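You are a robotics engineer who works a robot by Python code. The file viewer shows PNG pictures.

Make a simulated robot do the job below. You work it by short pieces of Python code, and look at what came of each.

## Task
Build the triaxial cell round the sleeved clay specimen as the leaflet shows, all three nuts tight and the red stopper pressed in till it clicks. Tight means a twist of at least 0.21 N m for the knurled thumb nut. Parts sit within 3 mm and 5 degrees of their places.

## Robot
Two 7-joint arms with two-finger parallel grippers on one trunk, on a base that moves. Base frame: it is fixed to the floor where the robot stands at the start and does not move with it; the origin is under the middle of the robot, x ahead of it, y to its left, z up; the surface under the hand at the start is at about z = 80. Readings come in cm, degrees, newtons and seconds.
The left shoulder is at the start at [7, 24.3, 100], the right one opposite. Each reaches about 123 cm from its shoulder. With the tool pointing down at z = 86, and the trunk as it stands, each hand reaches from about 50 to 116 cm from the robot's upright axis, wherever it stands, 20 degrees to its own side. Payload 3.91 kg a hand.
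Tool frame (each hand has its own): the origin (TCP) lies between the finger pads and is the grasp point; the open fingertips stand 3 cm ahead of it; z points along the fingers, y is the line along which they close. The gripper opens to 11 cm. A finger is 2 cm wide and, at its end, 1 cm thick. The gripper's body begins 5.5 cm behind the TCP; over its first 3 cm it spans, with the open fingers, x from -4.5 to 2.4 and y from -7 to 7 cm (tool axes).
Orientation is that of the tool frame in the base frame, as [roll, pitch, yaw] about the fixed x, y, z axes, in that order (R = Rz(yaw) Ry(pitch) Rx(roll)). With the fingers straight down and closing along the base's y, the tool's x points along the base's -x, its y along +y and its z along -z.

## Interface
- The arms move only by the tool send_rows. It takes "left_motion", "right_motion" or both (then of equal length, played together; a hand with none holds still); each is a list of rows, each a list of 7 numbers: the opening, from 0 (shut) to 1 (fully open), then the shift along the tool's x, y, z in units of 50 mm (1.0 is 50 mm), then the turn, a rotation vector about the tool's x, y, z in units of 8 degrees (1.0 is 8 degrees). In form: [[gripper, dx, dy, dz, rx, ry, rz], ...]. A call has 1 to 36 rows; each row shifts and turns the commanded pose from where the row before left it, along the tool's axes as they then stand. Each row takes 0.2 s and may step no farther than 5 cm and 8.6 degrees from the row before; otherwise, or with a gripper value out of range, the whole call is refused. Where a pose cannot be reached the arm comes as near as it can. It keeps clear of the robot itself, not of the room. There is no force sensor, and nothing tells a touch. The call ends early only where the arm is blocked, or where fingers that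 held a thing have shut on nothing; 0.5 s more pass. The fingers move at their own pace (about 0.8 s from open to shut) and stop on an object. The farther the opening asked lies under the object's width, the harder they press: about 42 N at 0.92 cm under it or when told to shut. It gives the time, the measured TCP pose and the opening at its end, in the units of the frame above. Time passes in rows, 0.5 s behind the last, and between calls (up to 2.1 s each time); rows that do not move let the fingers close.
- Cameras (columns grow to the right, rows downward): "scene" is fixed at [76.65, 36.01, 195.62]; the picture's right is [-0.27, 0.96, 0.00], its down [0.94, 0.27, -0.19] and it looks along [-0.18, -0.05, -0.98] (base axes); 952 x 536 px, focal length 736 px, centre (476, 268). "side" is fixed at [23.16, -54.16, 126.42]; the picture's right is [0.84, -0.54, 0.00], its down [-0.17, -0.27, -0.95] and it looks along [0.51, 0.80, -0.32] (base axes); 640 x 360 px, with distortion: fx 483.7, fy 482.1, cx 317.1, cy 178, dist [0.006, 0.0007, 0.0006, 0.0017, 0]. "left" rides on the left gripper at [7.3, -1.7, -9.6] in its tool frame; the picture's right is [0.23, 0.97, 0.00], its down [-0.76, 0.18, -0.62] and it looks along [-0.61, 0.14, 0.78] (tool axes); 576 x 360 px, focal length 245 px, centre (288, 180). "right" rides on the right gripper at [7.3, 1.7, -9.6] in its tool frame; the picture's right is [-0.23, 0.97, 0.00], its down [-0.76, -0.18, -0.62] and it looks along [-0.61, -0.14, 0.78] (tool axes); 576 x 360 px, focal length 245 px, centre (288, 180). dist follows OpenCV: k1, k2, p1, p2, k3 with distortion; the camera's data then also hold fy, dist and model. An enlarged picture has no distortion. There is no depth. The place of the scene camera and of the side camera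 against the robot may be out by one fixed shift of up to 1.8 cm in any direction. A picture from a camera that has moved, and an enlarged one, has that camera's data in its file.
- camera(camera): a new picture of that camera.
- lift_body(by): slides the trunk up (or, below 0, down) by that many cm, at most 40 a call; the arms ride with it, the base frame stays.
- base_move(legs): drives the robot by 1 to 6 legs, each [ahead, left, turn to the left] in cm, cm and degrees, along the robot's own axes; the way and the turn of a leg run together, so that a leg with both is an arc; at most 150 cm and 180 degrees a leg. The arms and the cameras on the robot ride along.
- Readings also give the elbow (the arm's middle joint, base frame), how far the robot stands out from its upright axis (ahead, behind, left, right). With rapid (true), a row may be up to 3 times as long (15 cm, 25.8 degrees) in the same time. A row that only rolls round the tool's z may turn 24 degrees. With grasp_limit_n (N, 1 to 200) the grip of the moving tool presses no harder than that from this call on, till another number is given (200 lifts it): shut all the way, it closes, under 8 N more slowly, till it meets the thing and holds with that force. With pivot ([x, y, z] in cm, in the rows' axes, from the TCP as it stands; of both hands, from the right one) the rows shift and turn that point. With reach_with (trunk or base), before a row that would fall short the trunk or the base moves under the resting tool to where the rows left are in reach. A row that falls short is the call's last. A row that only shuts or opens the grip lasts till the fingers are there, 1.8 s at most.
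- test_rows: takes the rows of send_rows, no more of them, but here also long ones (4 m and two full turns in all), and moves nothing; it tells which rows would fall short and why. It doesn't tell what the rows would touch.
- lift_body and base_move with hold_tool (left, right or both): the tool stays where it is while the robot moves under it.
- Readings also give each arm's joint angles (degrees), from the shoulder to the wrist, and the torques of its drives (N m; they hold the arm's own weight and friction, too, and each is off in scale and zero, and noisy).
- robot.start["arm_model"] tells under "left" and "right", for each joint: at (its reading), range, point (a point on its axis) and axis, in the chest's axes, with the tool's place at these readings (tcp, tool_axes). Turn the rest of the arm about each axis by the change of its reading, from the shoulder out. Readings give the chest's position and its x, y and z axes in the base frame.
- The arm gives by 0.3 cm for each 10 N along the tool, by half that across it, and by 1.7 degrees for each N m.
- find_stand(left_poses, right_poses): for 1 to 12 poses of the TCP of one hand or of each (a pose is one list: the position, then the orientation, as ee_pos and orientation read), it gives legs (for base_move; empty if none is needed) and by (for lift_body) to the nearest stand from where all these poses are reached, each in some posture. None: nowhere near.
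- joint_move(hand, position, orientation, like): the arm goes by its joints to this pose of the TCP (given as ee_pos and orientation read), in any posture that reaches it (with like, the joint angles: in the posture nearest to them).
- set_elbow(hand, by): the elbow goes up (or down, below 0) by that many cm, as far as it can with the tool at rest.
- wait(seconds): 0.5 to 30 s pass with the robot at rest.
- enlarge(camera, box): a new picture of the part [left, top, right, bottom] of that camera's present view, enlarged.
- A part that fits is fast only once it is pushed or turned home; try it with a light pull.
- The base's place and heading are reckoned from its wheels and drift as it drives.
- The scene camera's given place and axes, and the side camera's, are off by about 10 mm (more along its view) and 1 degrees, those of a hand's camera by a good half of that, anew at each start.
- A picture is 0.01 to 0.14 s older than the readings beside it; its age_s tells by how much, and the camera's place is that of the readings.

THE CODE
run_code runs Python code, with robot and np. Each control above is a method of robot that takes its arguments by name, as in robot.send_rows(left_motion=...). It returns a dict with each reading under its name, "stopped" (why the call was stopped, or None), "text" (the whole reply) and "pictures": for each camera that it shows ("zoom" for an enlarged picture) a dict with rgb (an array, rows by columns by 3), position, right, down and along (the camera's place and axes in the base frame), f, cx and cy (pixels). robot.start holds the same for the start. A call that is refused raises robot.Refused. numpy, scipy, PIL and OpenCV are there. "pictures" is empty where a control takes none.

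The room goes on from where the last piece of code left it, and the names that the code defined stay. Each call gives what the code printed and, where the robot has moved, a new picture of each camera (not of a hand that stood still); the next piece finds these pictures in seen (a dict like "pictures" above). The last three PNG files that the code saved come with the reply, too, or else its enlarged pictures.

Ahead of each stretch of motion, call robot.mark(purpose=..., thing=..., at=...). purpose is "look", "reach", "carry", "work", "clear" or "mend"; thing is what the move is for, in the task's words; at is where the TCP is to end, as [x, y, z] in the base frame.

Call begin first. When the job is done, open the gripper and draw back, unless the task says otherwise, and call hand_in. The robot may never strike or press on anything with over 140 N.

Request:
begin()

```text
The code runs in /workdir/runs/start0.
time_s: 0.0
left_ee_pos: [65.14, 45.19, 105.35]
left_orientation: [-180.0, -0.1, 180.0]
left_width: 11.01
left_joint angles: [93.1, 68.9, -65.0, 110.3, 101.1, -115.3, 44.1]
left_joint torques: [30.78, -0.79, 17.18, -1.44, 0.13, -0.12, -0.27]
left_elbow: [29.48, 73.53, 102.58]
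right_ee_pos: [77.47, -18.9, 112.3]
right_orientation: [-179.9, -0.1, -180.0]
right_width: 11.01
right_joint angles: [101.3, 38.9, -70.6, 93.7, -78.9, 115.3, -121.3]
right_joint torques: [41.34, -4.53, 17.15, -0.57, 0.27, 0.39, 0.15]
right_elbow: [50.26, -55.26, 109.87]
trunk travel left (down, up): [-44.5, 49.5]
robot x, y, heading: [-0.06, 0.14, 0.1]
stands out: [84.0, 27.0, 82.8, 64.8]
chest position: [0.81, 0.19, 99.97]
chest axes: [[1.0, 0.0, -0.0091], [0.0, 1.0, -0.0018], [0.0091, 0.0018, 1.0]]
at 0 s; pictures: scene, right, left, side
```

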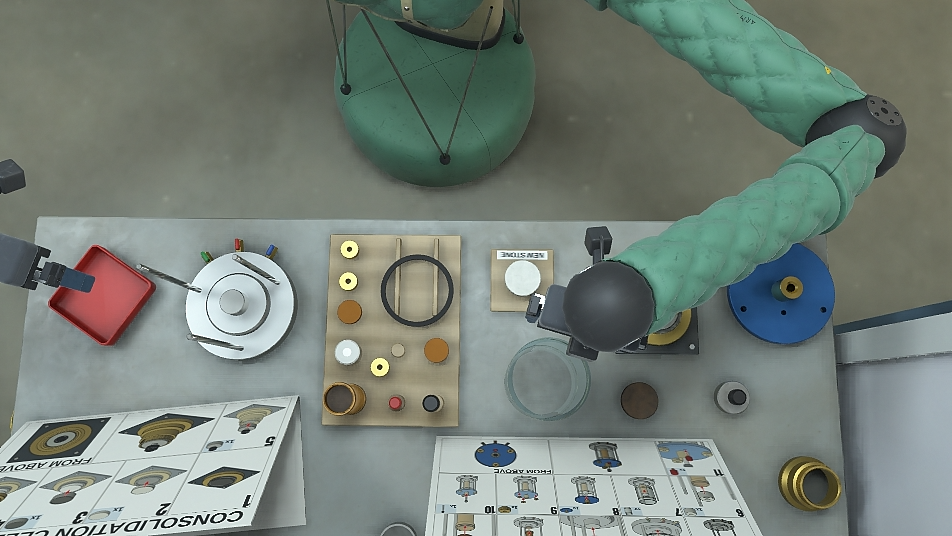

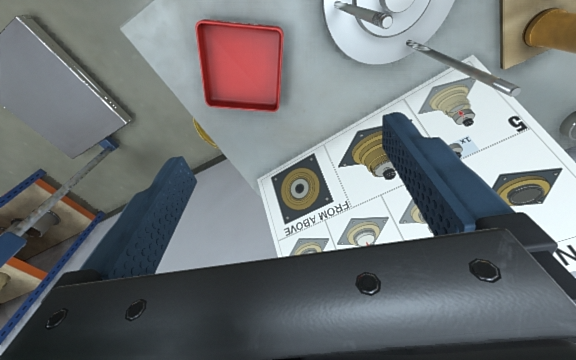

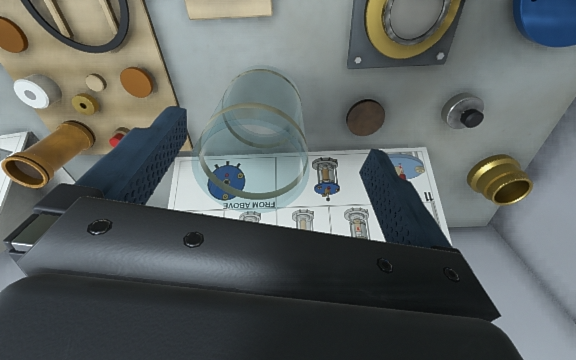

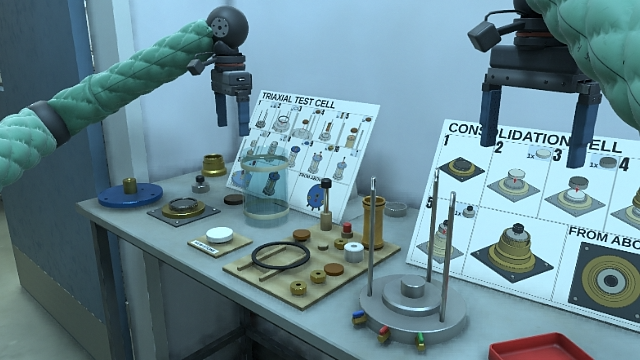

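```python
from PIL import Image
import cv2
def sv(p,name,scale=1):
    im=Image.fromarray(np.asarray(p['rgb']).astype(np.uint8))
    if scale!=1: im=im.resize((int(im.width*scale),int(im.height*scale)),Image.LANCZOS)
    im.save(name)
r=robot.enlarge(camera="side",box=[220,80,390,230]); print(r['text']); print({k:(v if k!='rgb' else v.shape) for k,v in r['pictures']['zoom'].items()})
r=robot.enlarge(camera="scene",box=[420,420,780,536])
print(robot.start.keys())
print(robot.start['arm_model'])
```

```text
2.38 times; it has an f, cx and cy of its own
{'position': array([ 23.16, -54.16, 126.42]), 'right': array([ 0.8449, -0.535 ,  0.    ]), 'down': array([-0.1688, -0.2666, -0.9489]), 'along': array([ 0.5077,  0.8017, -0.3155]), 'f': 1151.4, 'cx': 348.9, 'cy': 234.1, 'age_s': 0.026, 'rgb': (358, 640, 3)}
dict_keys(['stopped', 'text', 'time_s', 'left_ee_pos', 'left_orientation', 'left_width', 'left_joint angles', 'left_joint torques', 'left_elbow', 'right_ee_pos', 'right_orientation', 'right_width', 'right_joint angles', 'right_joint torques', 'right_elbow', 'trunk travel left (down, up)', 'robot x, y, heading', 'stands out', 'chest position', 'chest axes', 'pictures', 'arm_model'])
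{'left': {'at': [93.11, 68.93, -65.0, 110.28, 101.14, -115.32, 44.09], 'range': [[-66.0, 170.0], [-23.0, 147.0], [-147.0, 147.0], [2.0, 144.0], [-164.0, 164.0], [-115.0, 115.0], [-172.0, 172.0]], 'point': [[6.09, 15.41, 0.16], [6.09, 24.07, 0.17], [11.91, 39.21, 0.57], [28.53, 73.32, 3.26], [41.09, 66.09, 10.93], [62.89, 44.7, 25.76], [62.98, 44.72, 20.26]], 'axis': [[0.0, -1.0, -0.0018], [-0.0633, -0.0018, 0.998], [-0.3588, -0.9331, -0.0244], [0.451, -0.1504, -0.8798], [-0.6422, 0.6299, -0.4369], [-0.6953, -0.7186, -0.014], [-0.0171, -0.0029, 0.9998]], 'slides': [False, False, False, False, False, False, False], 'tcp': [63.21, 44.76, 6.76], 'tool_axes': [[-0.9999, -0.0004, -0.0171], [-0.0004, 1.0, 0.0029], [0.0171, 0.0029, -0.9998]]}, 'right': {'at': [101.27, 38.93, -70.56, 93.68, -78.92, 115.3, -121.29], 'range': [[-66.0, 170.0], [-23.0, 147.0], [-147.0, 147.0], [2.0, 144.0], [-164.0, 164.0], [-115.0, 115.0], [-172.0, 172.0]], 'point': [[6.09, -15.77, 0.1], [6.09, -24.43, 0.09], [18.45, -34.63, 2.65], [49.18, -55.7, 10.28], [59.5, -45.53, 17.96], [75.18, -19.34, 32.8], [75.28, -19.33, 27.3]], 'axis': [[0.0, -1.0, -0.0018], [0.2043, 0.0017, -0.9789], [0.7615, -0.6286, 0.1578], [-0.3974, -0.2605, 0.8799], [0.4621, 0.7716, 0.4371], [-0.8544, 0.5194, -0.0136], [0.0173, 0.0022, -0.9998]], 'slides': [False, False, False, False, False, False, False], 'tcp': [75.51, -19.3, 13.8], 'tool_axes': [[-0.9998, 0.0, -0.0173], [-0.0001, 1.0, 0.0022], [0.0173, 0.0022, -0.9998]]}}
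at 0 s; pictures: 002_zoom.png, 003_zoom.png
```

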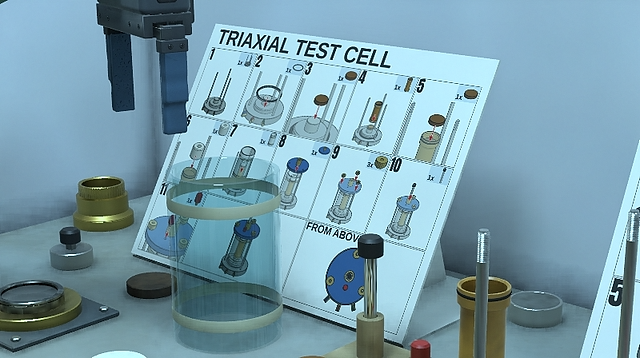

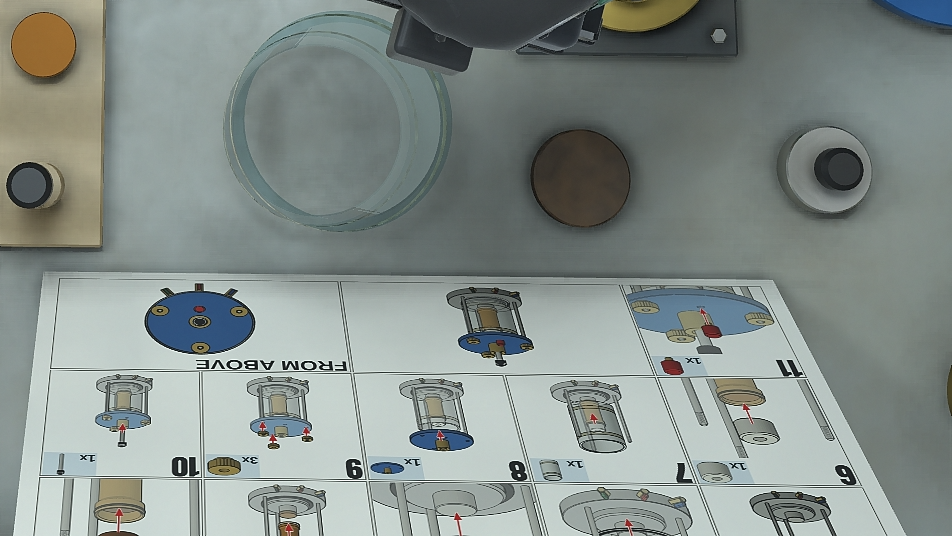

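```python
def zoom(cam,box,name=None,rot=False,scale=1):
    r=robot.enlarge(camera=cam,box=[int(b) for b in box]); p=r['pictures']['zoom']
    if name:
        im=Image.fromarray(np.asarray(p['rgb']).astype(np.uint8))
        if rot: im=im.rotate(180)
        if scale!=1: im=im.resize((int(im.width*scale),int(im.height*scale)),Image.LANCZOS)
        im.save(name)
    return p
zoom('side',[250,95,330,140],'a.png',scale=2)
zoom('side',[310,102,385,152],'b.png',scale=2)
zoom('scene',[600,435,760,525],'c.png',rot=True,scale=1.5)
```

```text
at 0 s; pictures: a.png, b.png, c.png
```

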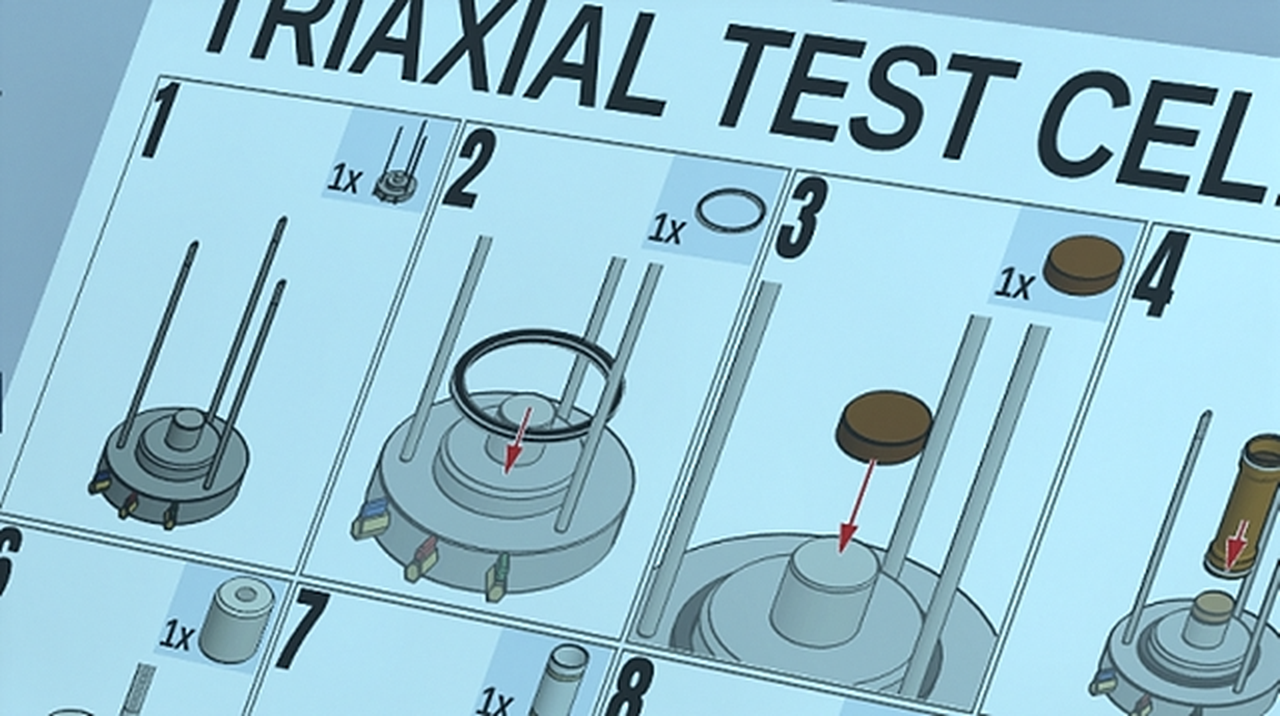

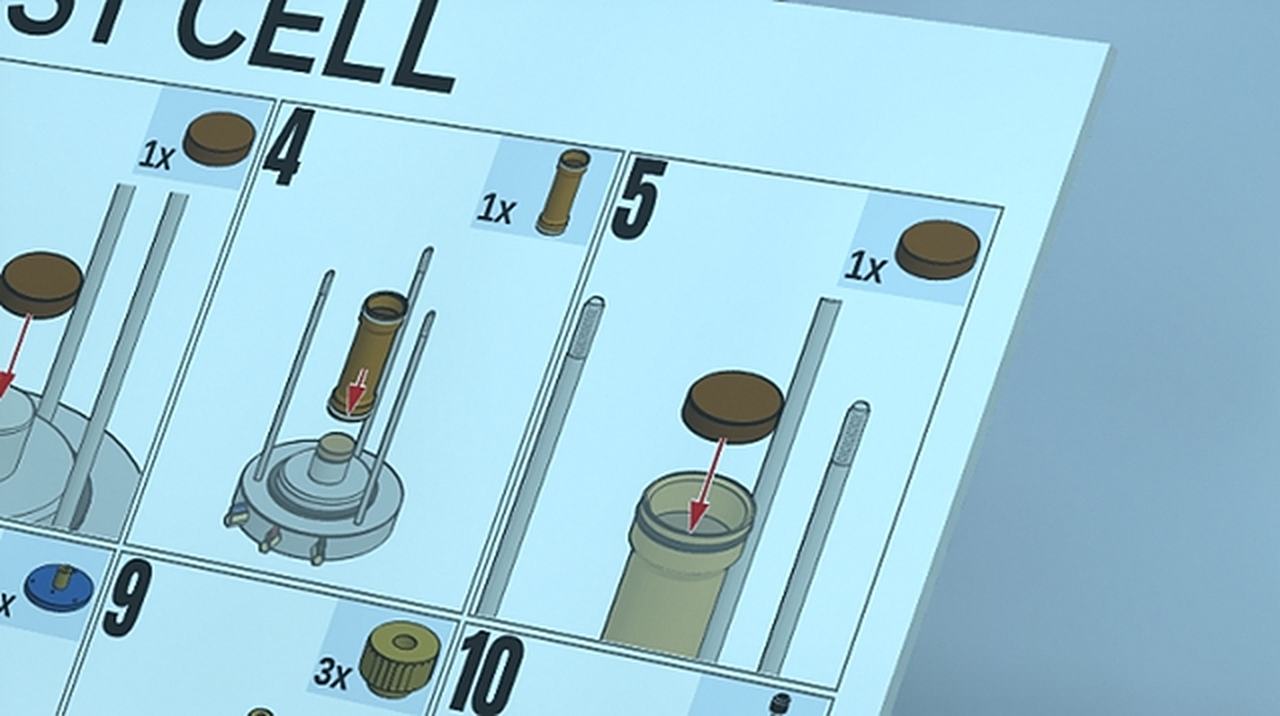

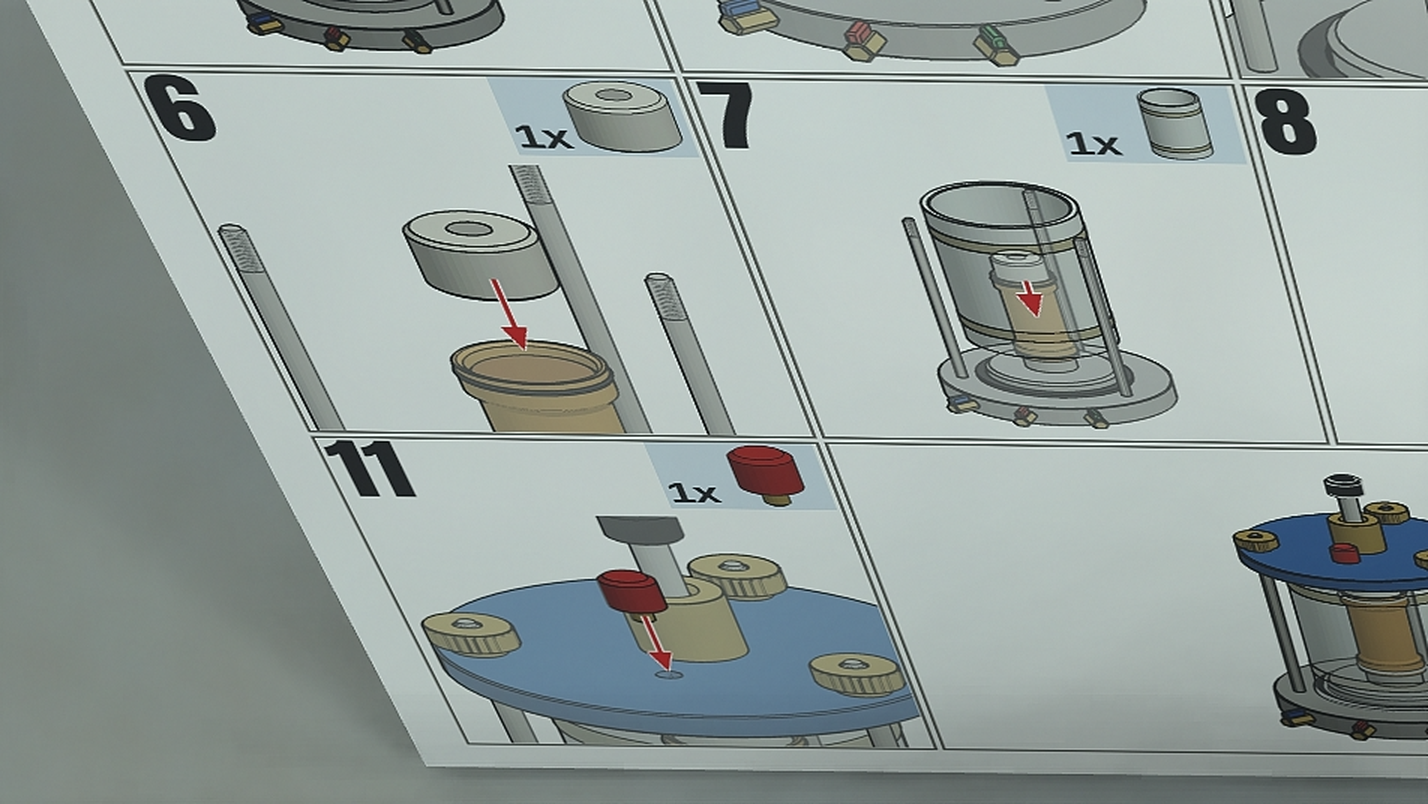

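```python
zoom('scene',[425,435,600,536],'a.png',rot=True,scale=1.5)
zoom('scene',[310,225,480,435],'b.png',scale=1.5)
zoom('side',[210,170,410,315],'c.png',scale=2)
```

```text
at 0 s; pictures: a.png, b.png, c.png
```

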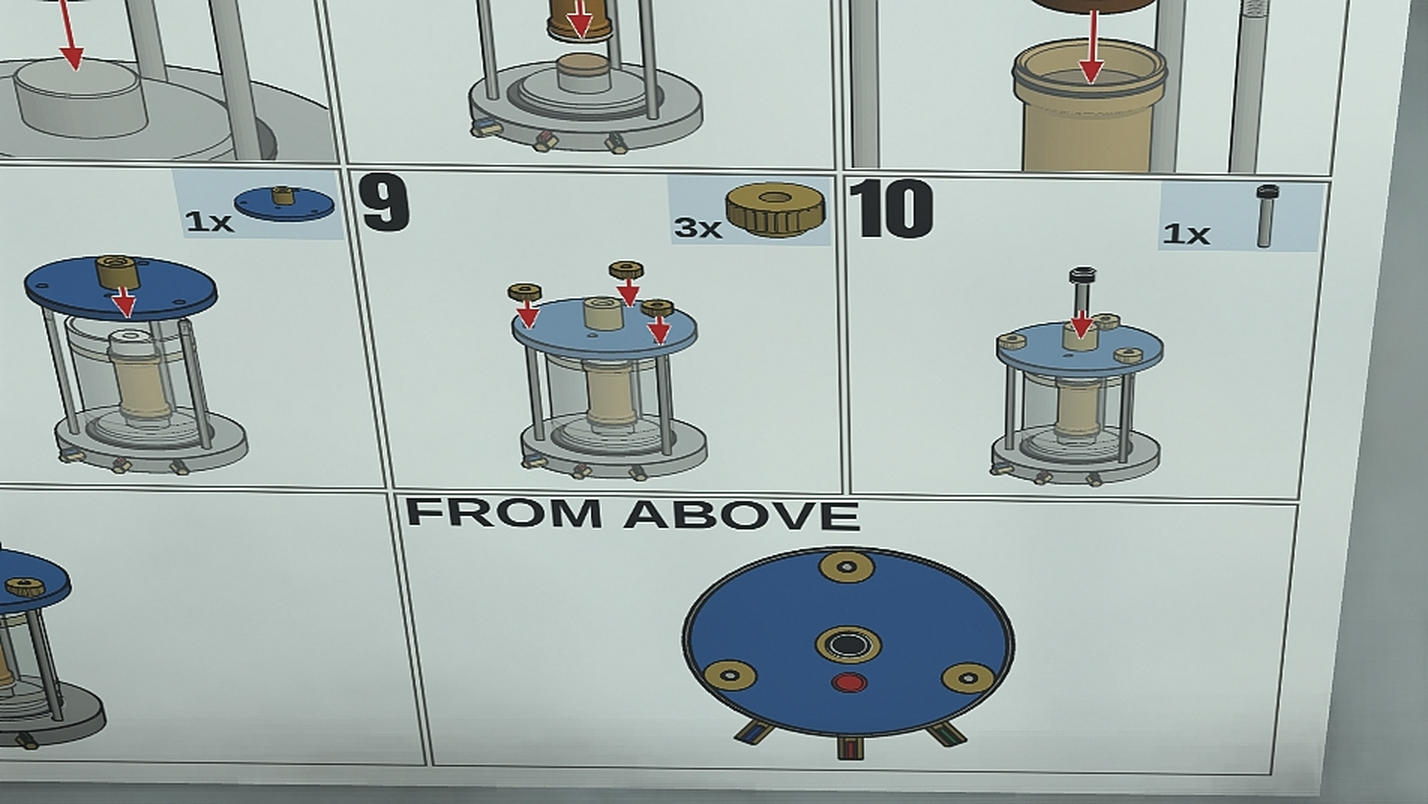

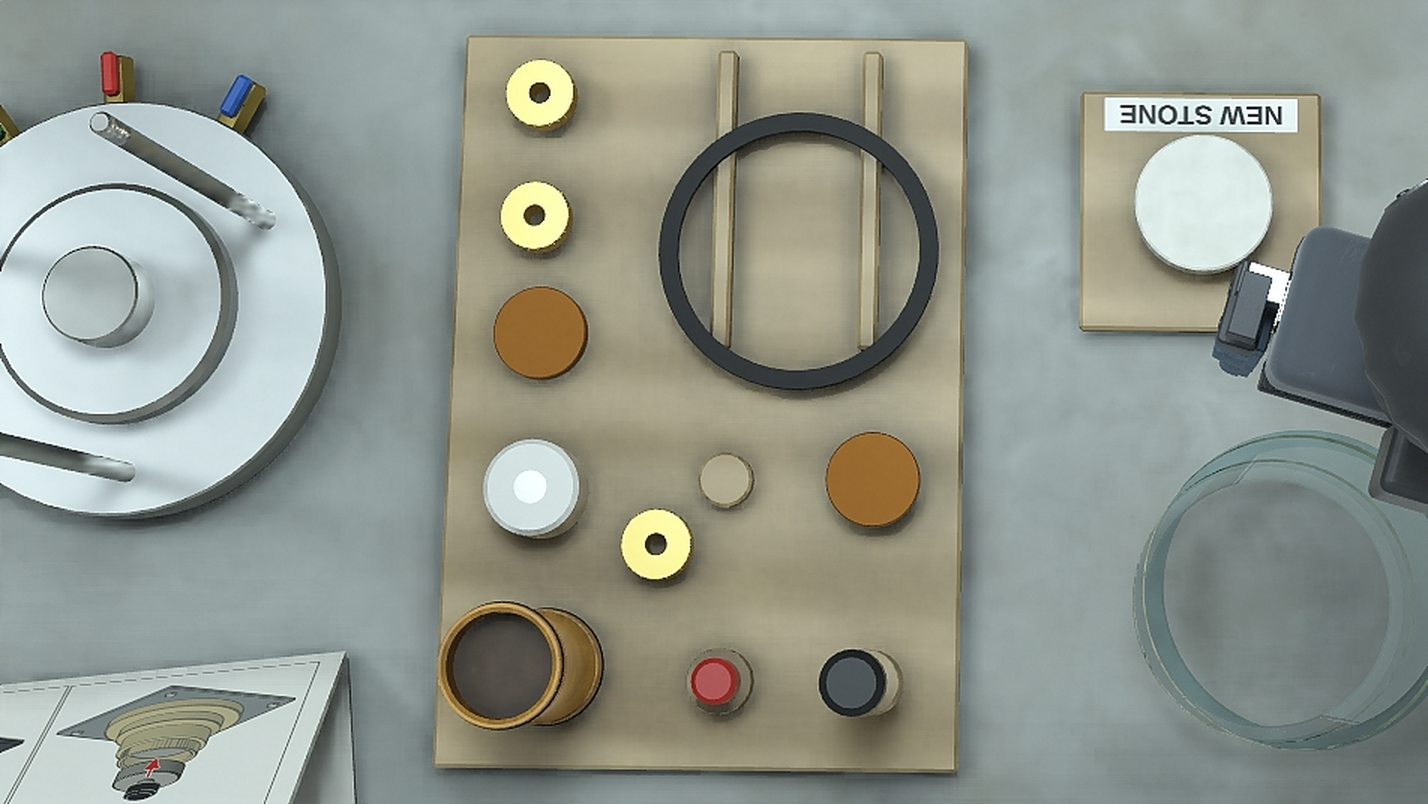

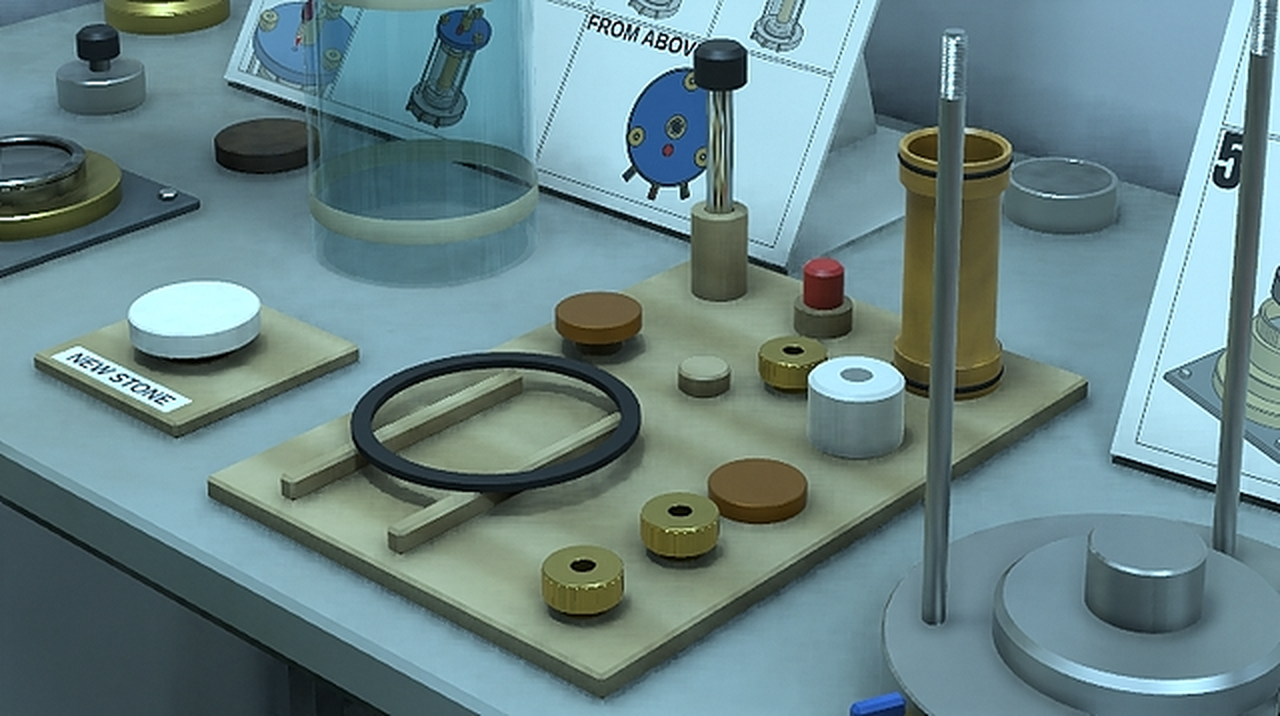

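```python
Z={}
Z['sc_base']=zoom('scene',[120,230,310,370],'a.png',scale=1.5)
Z['sd_base']=zoom('side',[340,165,480,355],'b.png',scale=2)
Z['sc_lid']=zoom('scene',[715,235,845,355],'c.png',scale=1.5)
for k in Z: print(k,{a:b for a,b in Z[k].items() if a!='rgb'})
for k in robot.start['pictures']: print(k,{a:b for a,b in robot.start['pictures'][k].items() if a!='rgb'})
```

```text
sc_base {'position': array([ 76.65,  36.01, 195.62]), 'right': array([-0.2735,  0.9619,  0.    ]), 'down': array([ 0.9449,  0.2687, -0.1868]), 'along': array([-0.1797, -0.0511, -0.9824]), 'f': 2819.1, 'cx': 1475.3, 'cy': 145.5, 'age_s': 0.034}
sd_base {'position': array([ 23.16, -54.16, 126.42]), 'right': array([ 0.8449, -0.535 ,  0.    ]), 'down': array([-0.1688, -0.2666, -0.9489]), 'along': array([ 0.5077,  0.8017, -0.3155]), 'f': 910.6, 'cx': 145.6, 'cy': 24.5, 'age_s': 0.026}
sc_lid {'position': array([ 76.65,  36.01, 195.62]), 'right': array([-0.2735,  0.9619,  0.    ]), 'down': array([ 0.9449,  0.2687, -0.1868]), 'along': array([-0.1797, -0.0511, -0.9824]), 'f': 3288.9, 'cx': -881.9, 'cy': 147.4, 'age_s': 0.034}
scene {'position': array([ 76.65,  36.01, 195.62]), 'right': array([-0.2735,  0.9619,  0.    ]), 'down': array([ 0.9449,  0.2687, -0.1868]), 'along': array([-0.1797, -0.0511, -0.9824]), 'f': 736.3, 'cx': 476.0, 'cy': 268.0, 'age_s': 0.034}
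right {'position': array([ 70.35, -17.25, 121.97]), 'right': array([ 0.2284,  0.9736, -0.0018]), 'down': array([ 0.7624, -0.1776,  0.6222]), 'along': array([ 0.6055, -0.1434, -0.7828]), 'f': 244.6, 'cx': 288.0, 'cy': 180.0, 'age_s': 0.057}
left {'position': array([ 57.9 ,  43.55, 114.91]), 'right': array([-2.285e-01,  9.736e-01, -1.000e-04]), 'down': array([0.7628, 0.1791, 0.6214]), 'along': array([ 0.6049,  0.1419, -0.7836]), 'f': 244.6, 'cx': 288.0, 'cy': 180.0, 'age_s': 0.053}
side {'position': array([ 23.16, -54.16, 126.42]), 'right': array([ 0.8449, -0.535 ,  0.    ]), 'down': array([-0.1688, -0.2666, -0.9489]), 'along': array([ 0.5077,  0.8017, -0.3155]), 'f': 483.7, 'cx': 317.1, 'cy': 178.0, 'fy': 482.1, 'dist': array([0.006 , 0.0007, 0.0006, 0.0017, 0.    ]), 'model': 'radial', 'age_s': 0.026}
at 0 s; pictures: a.png, b.png, c.png
```

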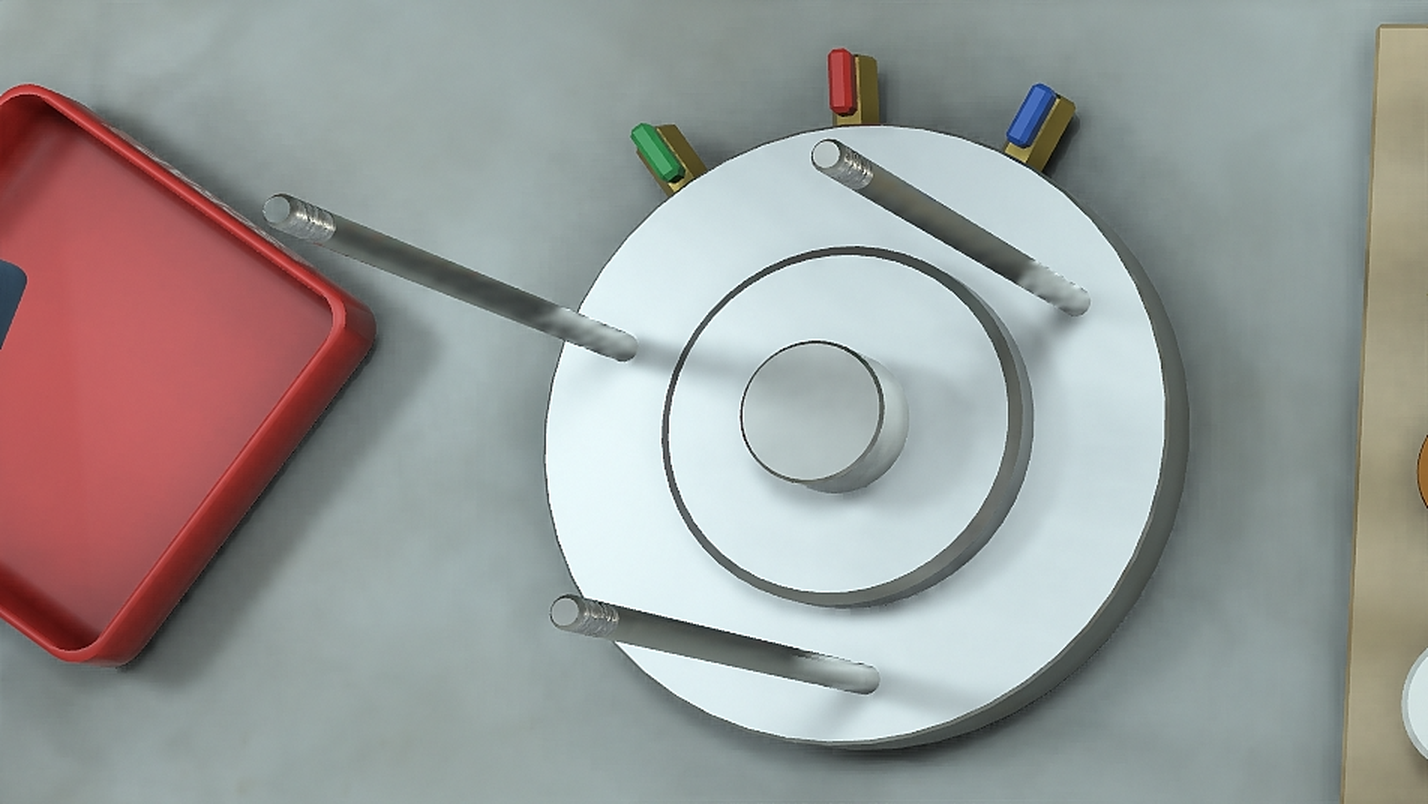

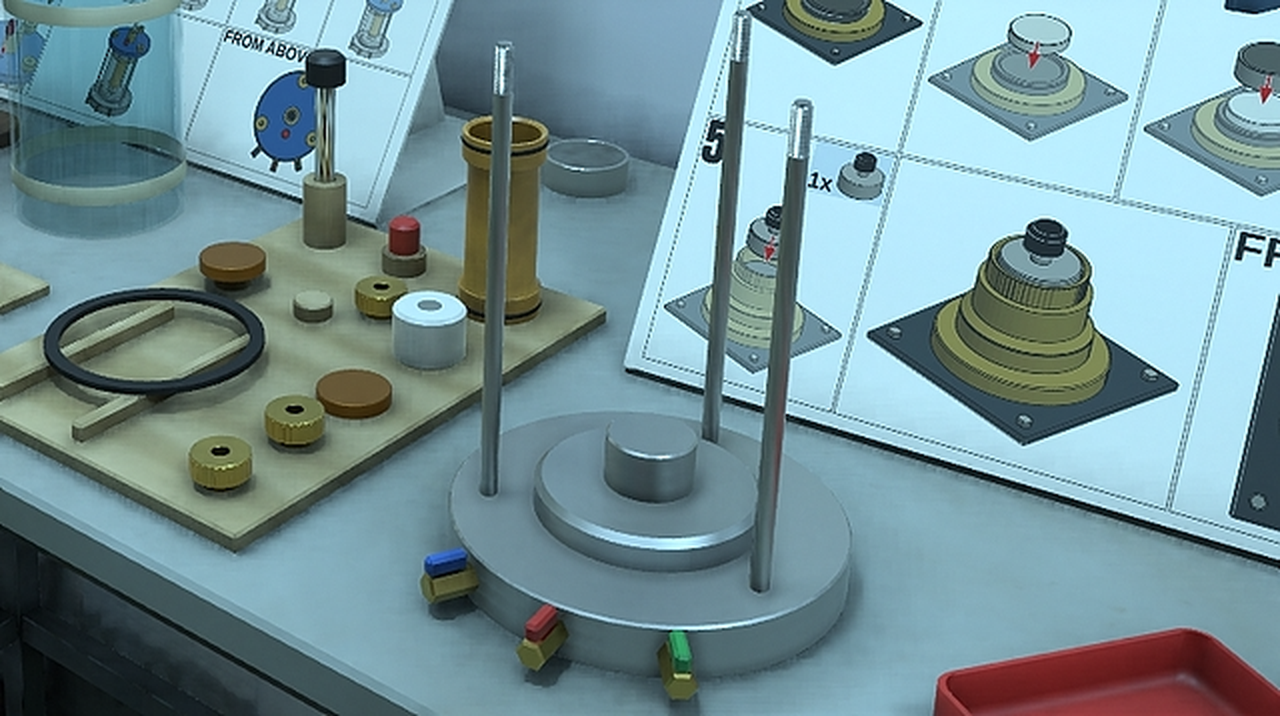

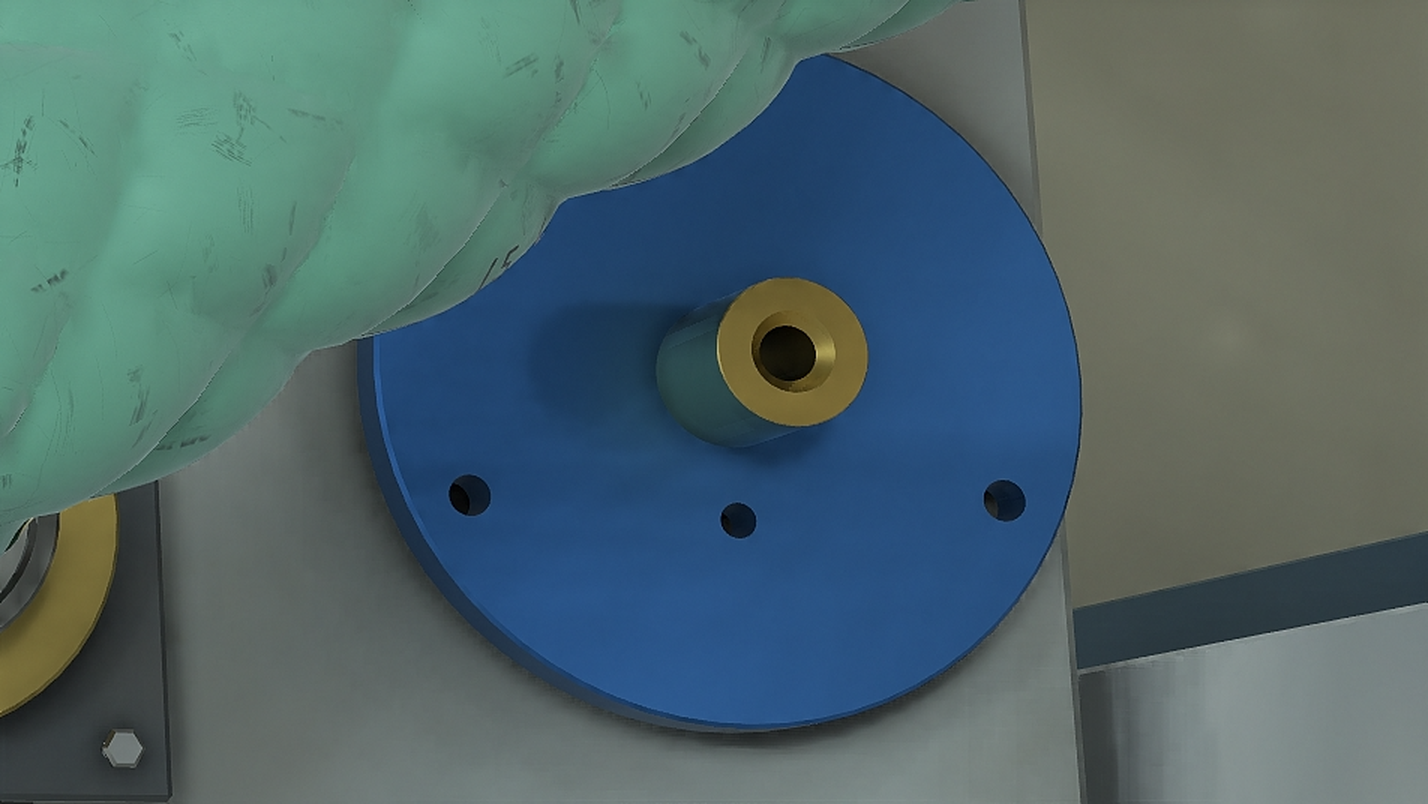

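```python
Z['sd_rg']=zoom('side',[455,0,640,180],'a.png',scale=2)
Z['sd_lg']=zoom('side',[175,0,275,145],'b.png',scale=2)
Z['sc_lg']=zoom('scene',[510,215,680,370],'c.png',scale=1.5)
```

```text
at 0 s; pictures: a.png, b.png, c.png
```

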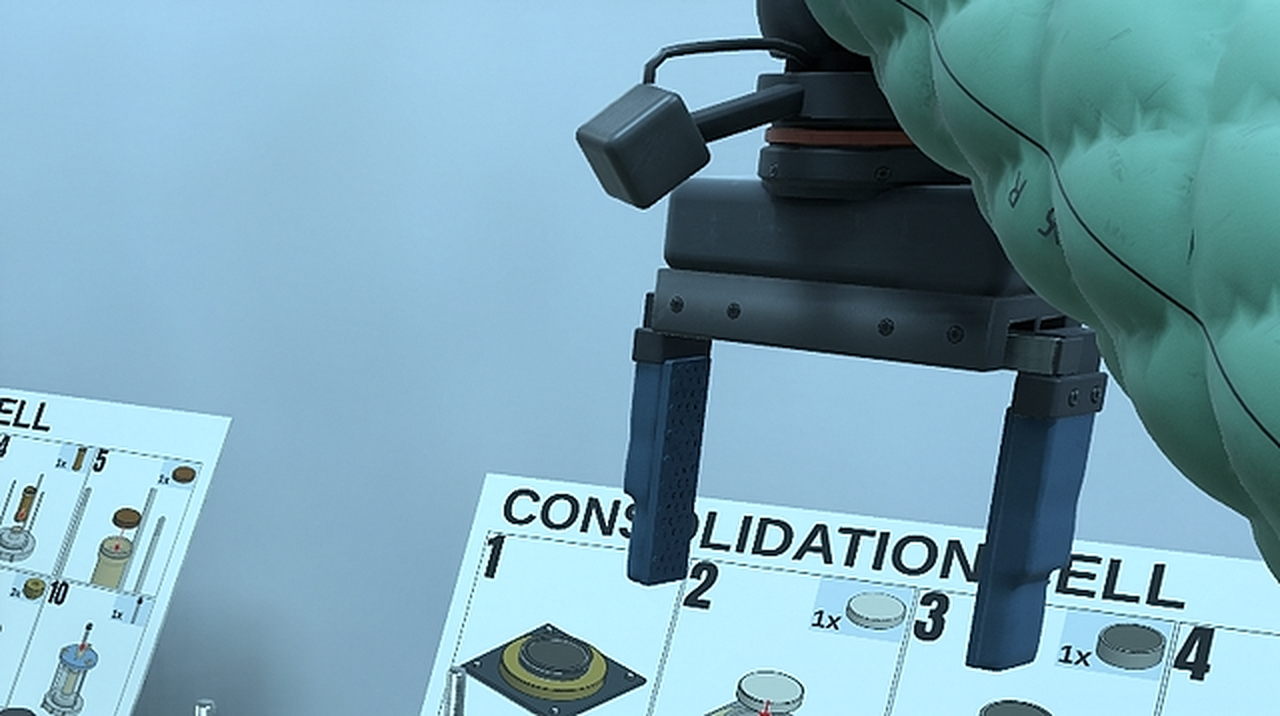

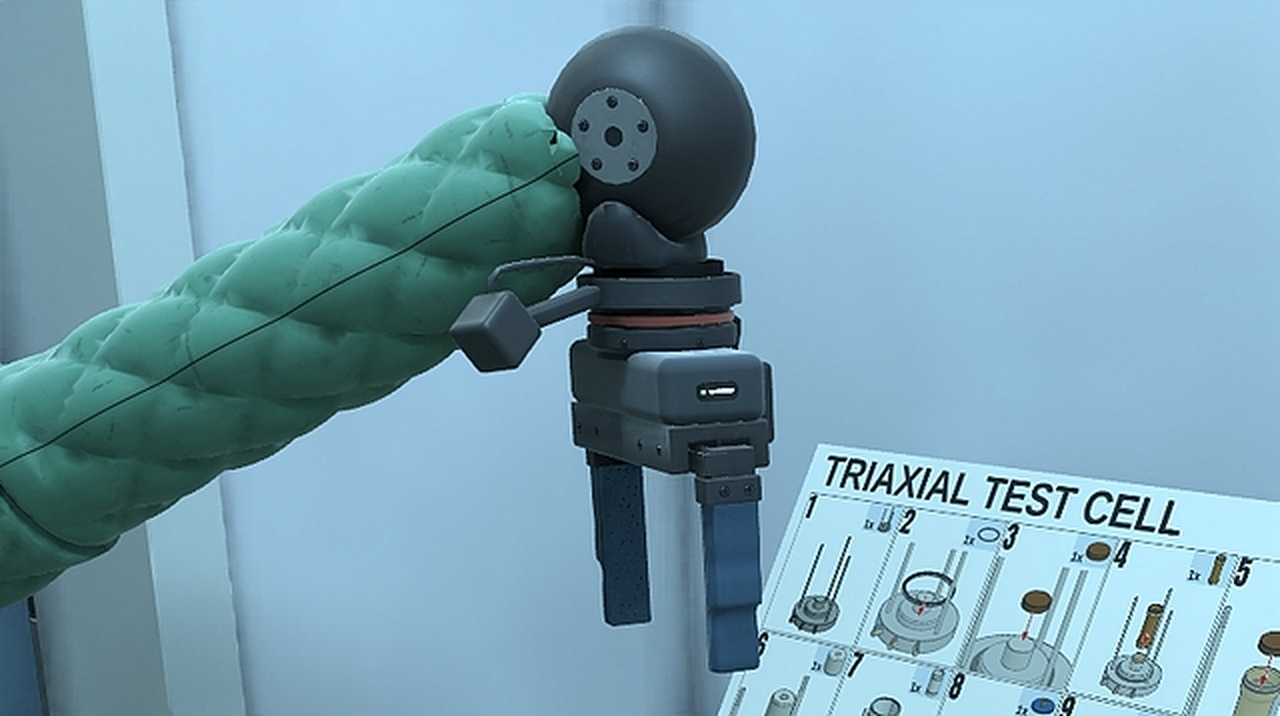

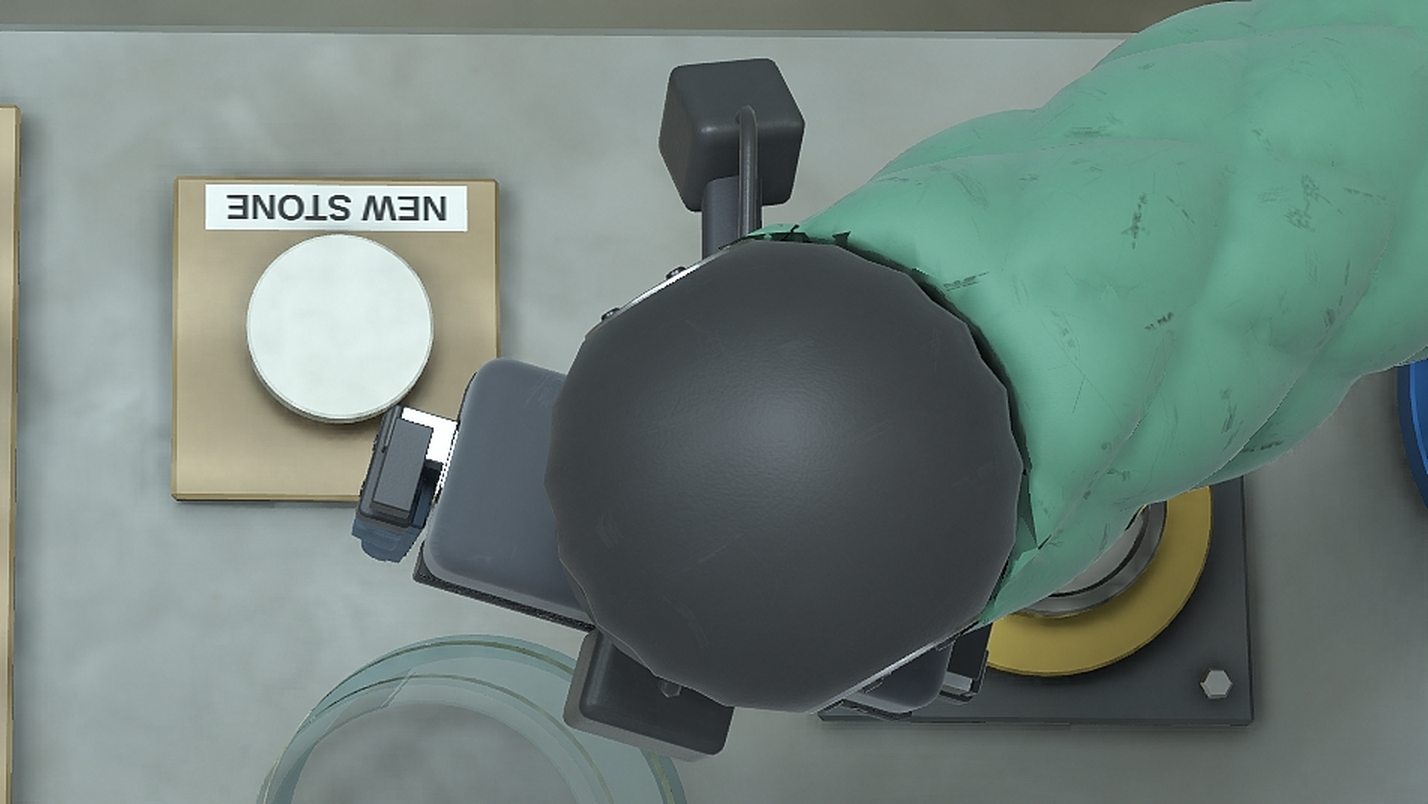

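```python
def mosaic(cam,box,k=4):
    """high-res undistorted mosaic of a box of the camera's view at k times"""
    W,H={'scene':(952,536),'side':(640,360),'left':(576,360),'right':(576,360)}[cam]
    f0,cx0,cy0={'scene':(736.3,476,268),'side':(483.7,317.1,178),'left':(244.6,288,180),'right':(244.6,288,180)}[cam]
    l,t,r,b=box
    tw,th=W/k,H/k
    nx=max(1,int(np.ceil((r-l-4)/(tw-4)))); ny=max(1,int(np.ceil((b-t-4)/(th-4))))
    xs=np.linspace(l,r-tw,nx) if nx>1 else [(l+r-tw)/2]
    ys=np.linspace(t,b-th,ny) if ny>1 else [(t+b-th)/2]
    F=f0*k; CX=(cx0-l)*k; CY=(cy0-t)*k
    w,h=int((r-l)*k),int((b-t)*k)
    acc=np.zeros((h,w,3),np.float32); wt=np.zeros((h,w),np.float32)
    for y in ys:
        for x in xs:
            x=min(max(x,0),W-tw); y=min(max(y,0),H-th)
            p=robot.enlarge(camera=cam,box=[int(round(x)),int(round(y)),int(round(x+tw)),int(round(y+th))])['pictures']['zoom']
            s=F/p['f']
            # continuous coords: pixel i covers [i,i+1]
            M=np.array([[s,0,CX-s*p['cx']+0.5*s-0.5],[0,s,CY-s*p['cy']+0.5*s-0.5]])
            im=np.asarray(p['rgb']).astype(np.float32)
            m=np.full(im.shape[:2],1e-3,np.float32); m[3:-3,3:-3]=1
            mm=cv2.warpAffine(m,M,(w,h),flags=cv2.INTER_NEAREST)
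            acc+=cv2.warpAffine(im,M,(w,h),flags=cv2.INTER_CUBIC,borderMode=cv2.BORDER_REPLICATE)*mm[...,None]; wt+=mm
    out={a:np.array(p[a]) for a in ('position','right','down','along')}
    out.update(rgb=np.clip(acc/np.maximum(wt,1e-6)[...,None],0,255).astype(np.uint8),f=F,cx=CX,cy=CY,cam=cam)
    return out
import time
t=time.time()
M={}
M['L0']=mosaic('left',[0,0,576,270],3); print(time.time()-t)
M['R0']=mosaic('right',[0,0,576,290],3)
sv(M['L0'],'a.png'); sv(M['R0'],'b.png')
```

```text
7.289960622787476
at 0 s; pictures: a.png, b.png
```

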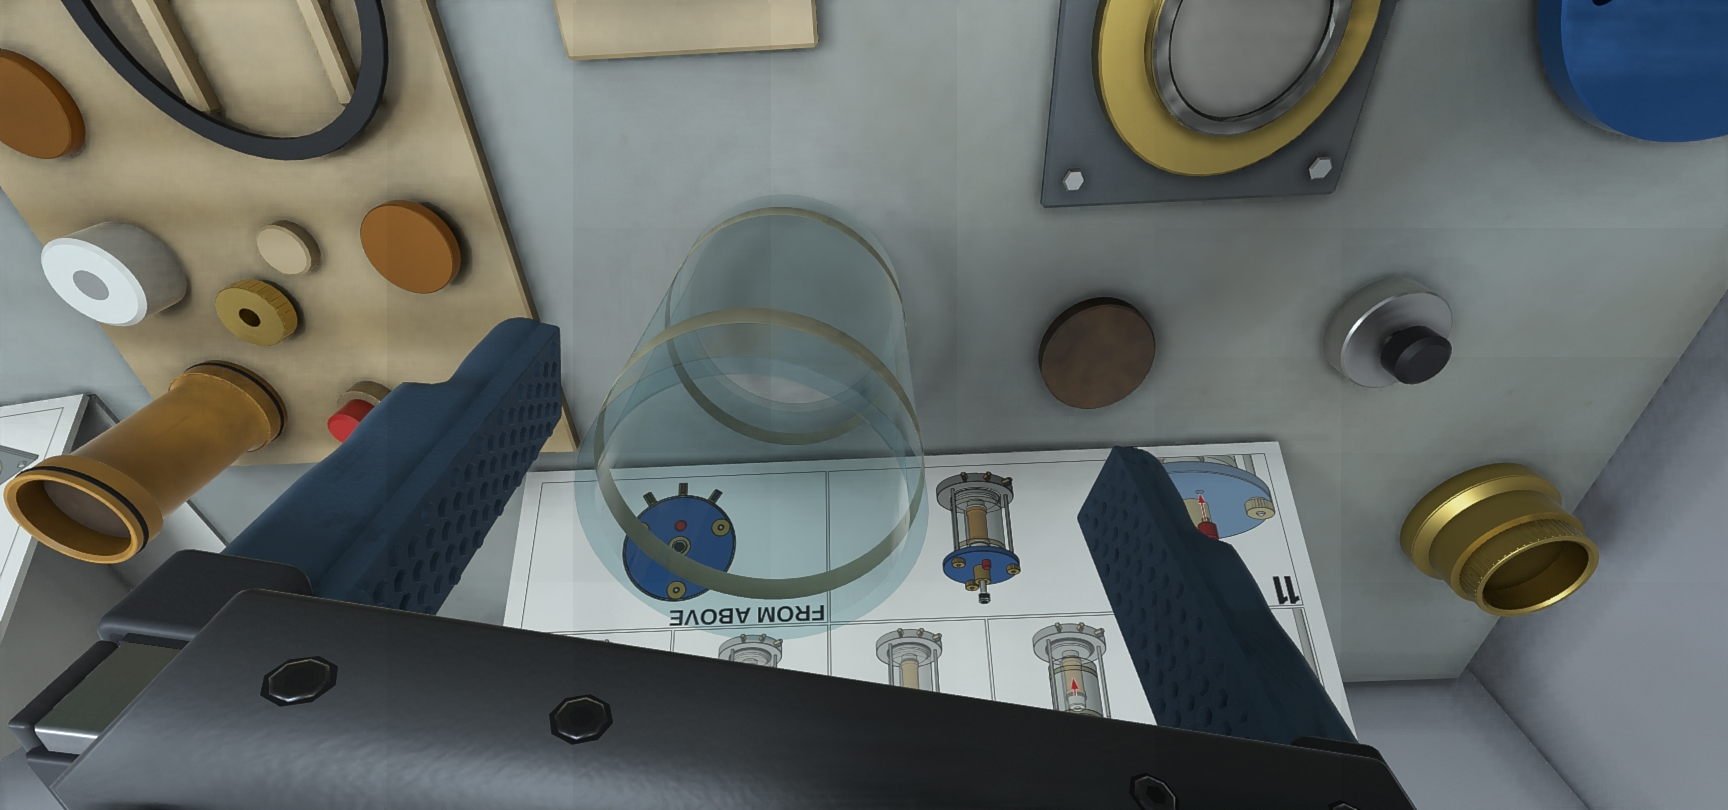

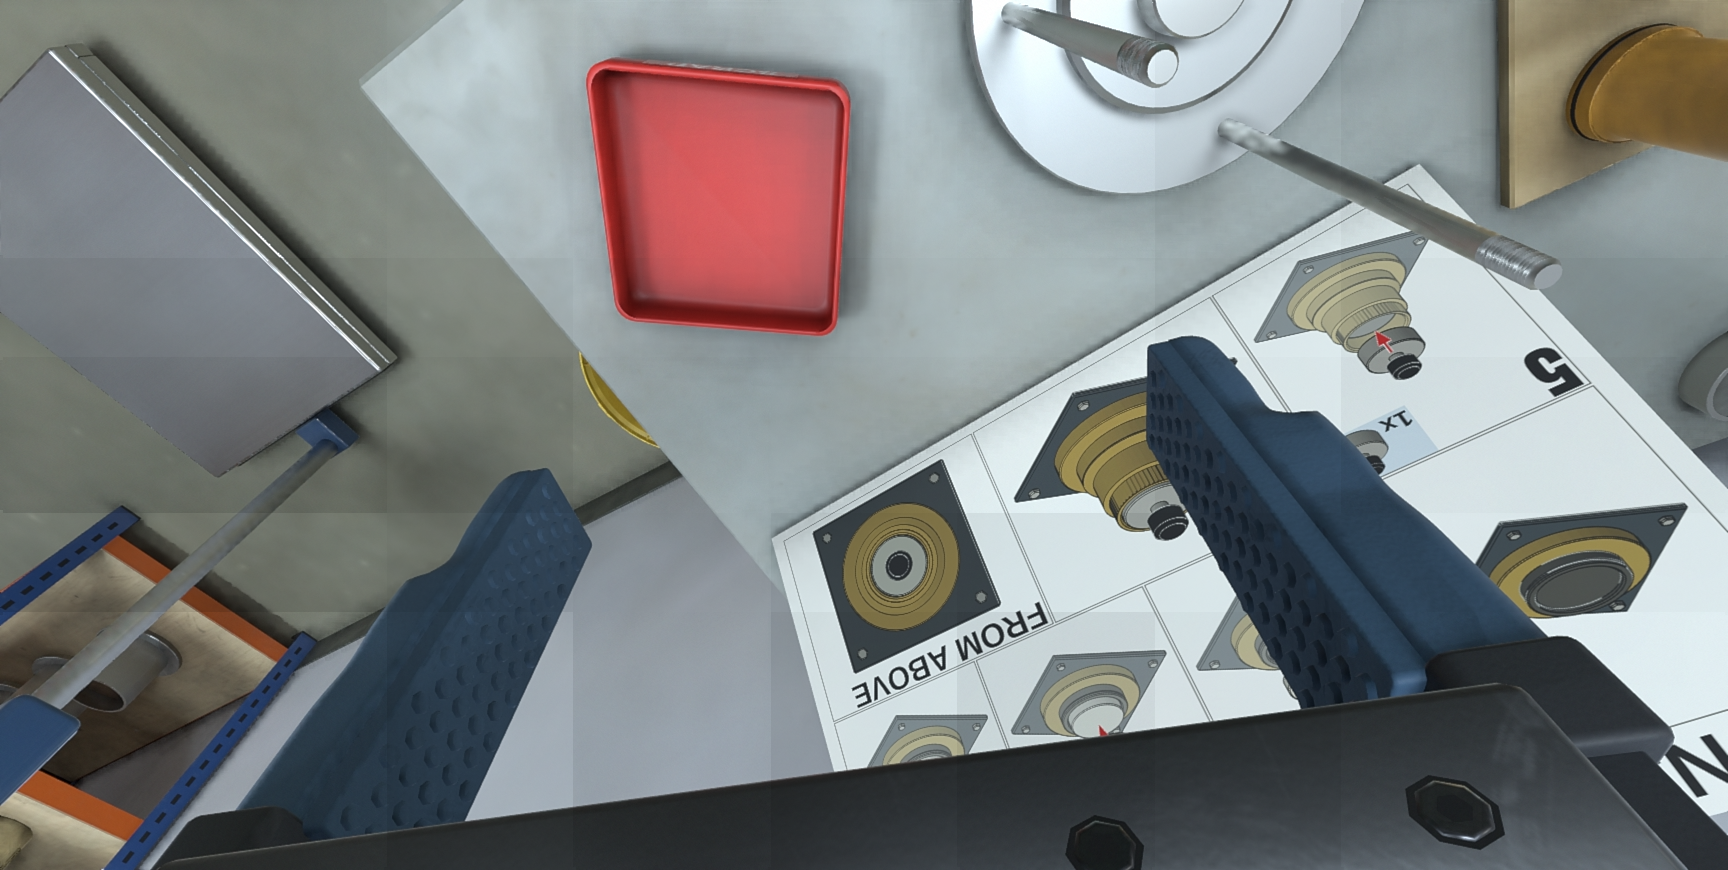

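```python
t=time.time()
M['S0']=mosaic('scene',[0,200,860,536],4); print(time.time()-t)
M['D0']=mosaic('side',[60,0,640,360],5); print(time.time()-t)
def crop(p,box,name,scale=1,grid=0,draw=None):
    im=(p['rgb'] if draw is None else draw)
    l,t,r,b=[int(v) for v in box]; l=max(l,0); t=max(t,0)
    c=np.ascontiguousarray(im[t:b,l:r]).copy()
    if scale!=1: c=cv2.resize(c,None,fx=scale,fy=scale,interpolation=cv2.INTER_CUBIC if scale>1 else cv2.INTER_AREA)
    if grid:
        for x in range((l//grid+1)*grid,r,grid):
            X=int((x-l)*scale); cv2.line(c,(X,0),(X,10),(255,255,0),1); cv2.putText(c,str(x),(X+2,20),0,0.4,(255,0,0),1)
        for y in range((t//grid+1)*grid,b,grid):
            Y=int((y-t)*scale); cv2.line(c,(0,Y),(10,Y),(255,255,0),1); cv2.putText(c,str(y),(12,Y+4),0,0.4,(255,0,0),1)
    Image.fromarray(c).save(name)
crop(M['S0'],[0,0,1720,1344],'a.png',1)
crop(M['S0'],[1720,0,3440,1344],'b.png',1)
crop(M['D0'],[0,0,2900,1800],'c.png',0.6)
```

```text
15.170165777206421
42.92120814323425
at 0 s; pictures: a.png, b.png, c.png
```

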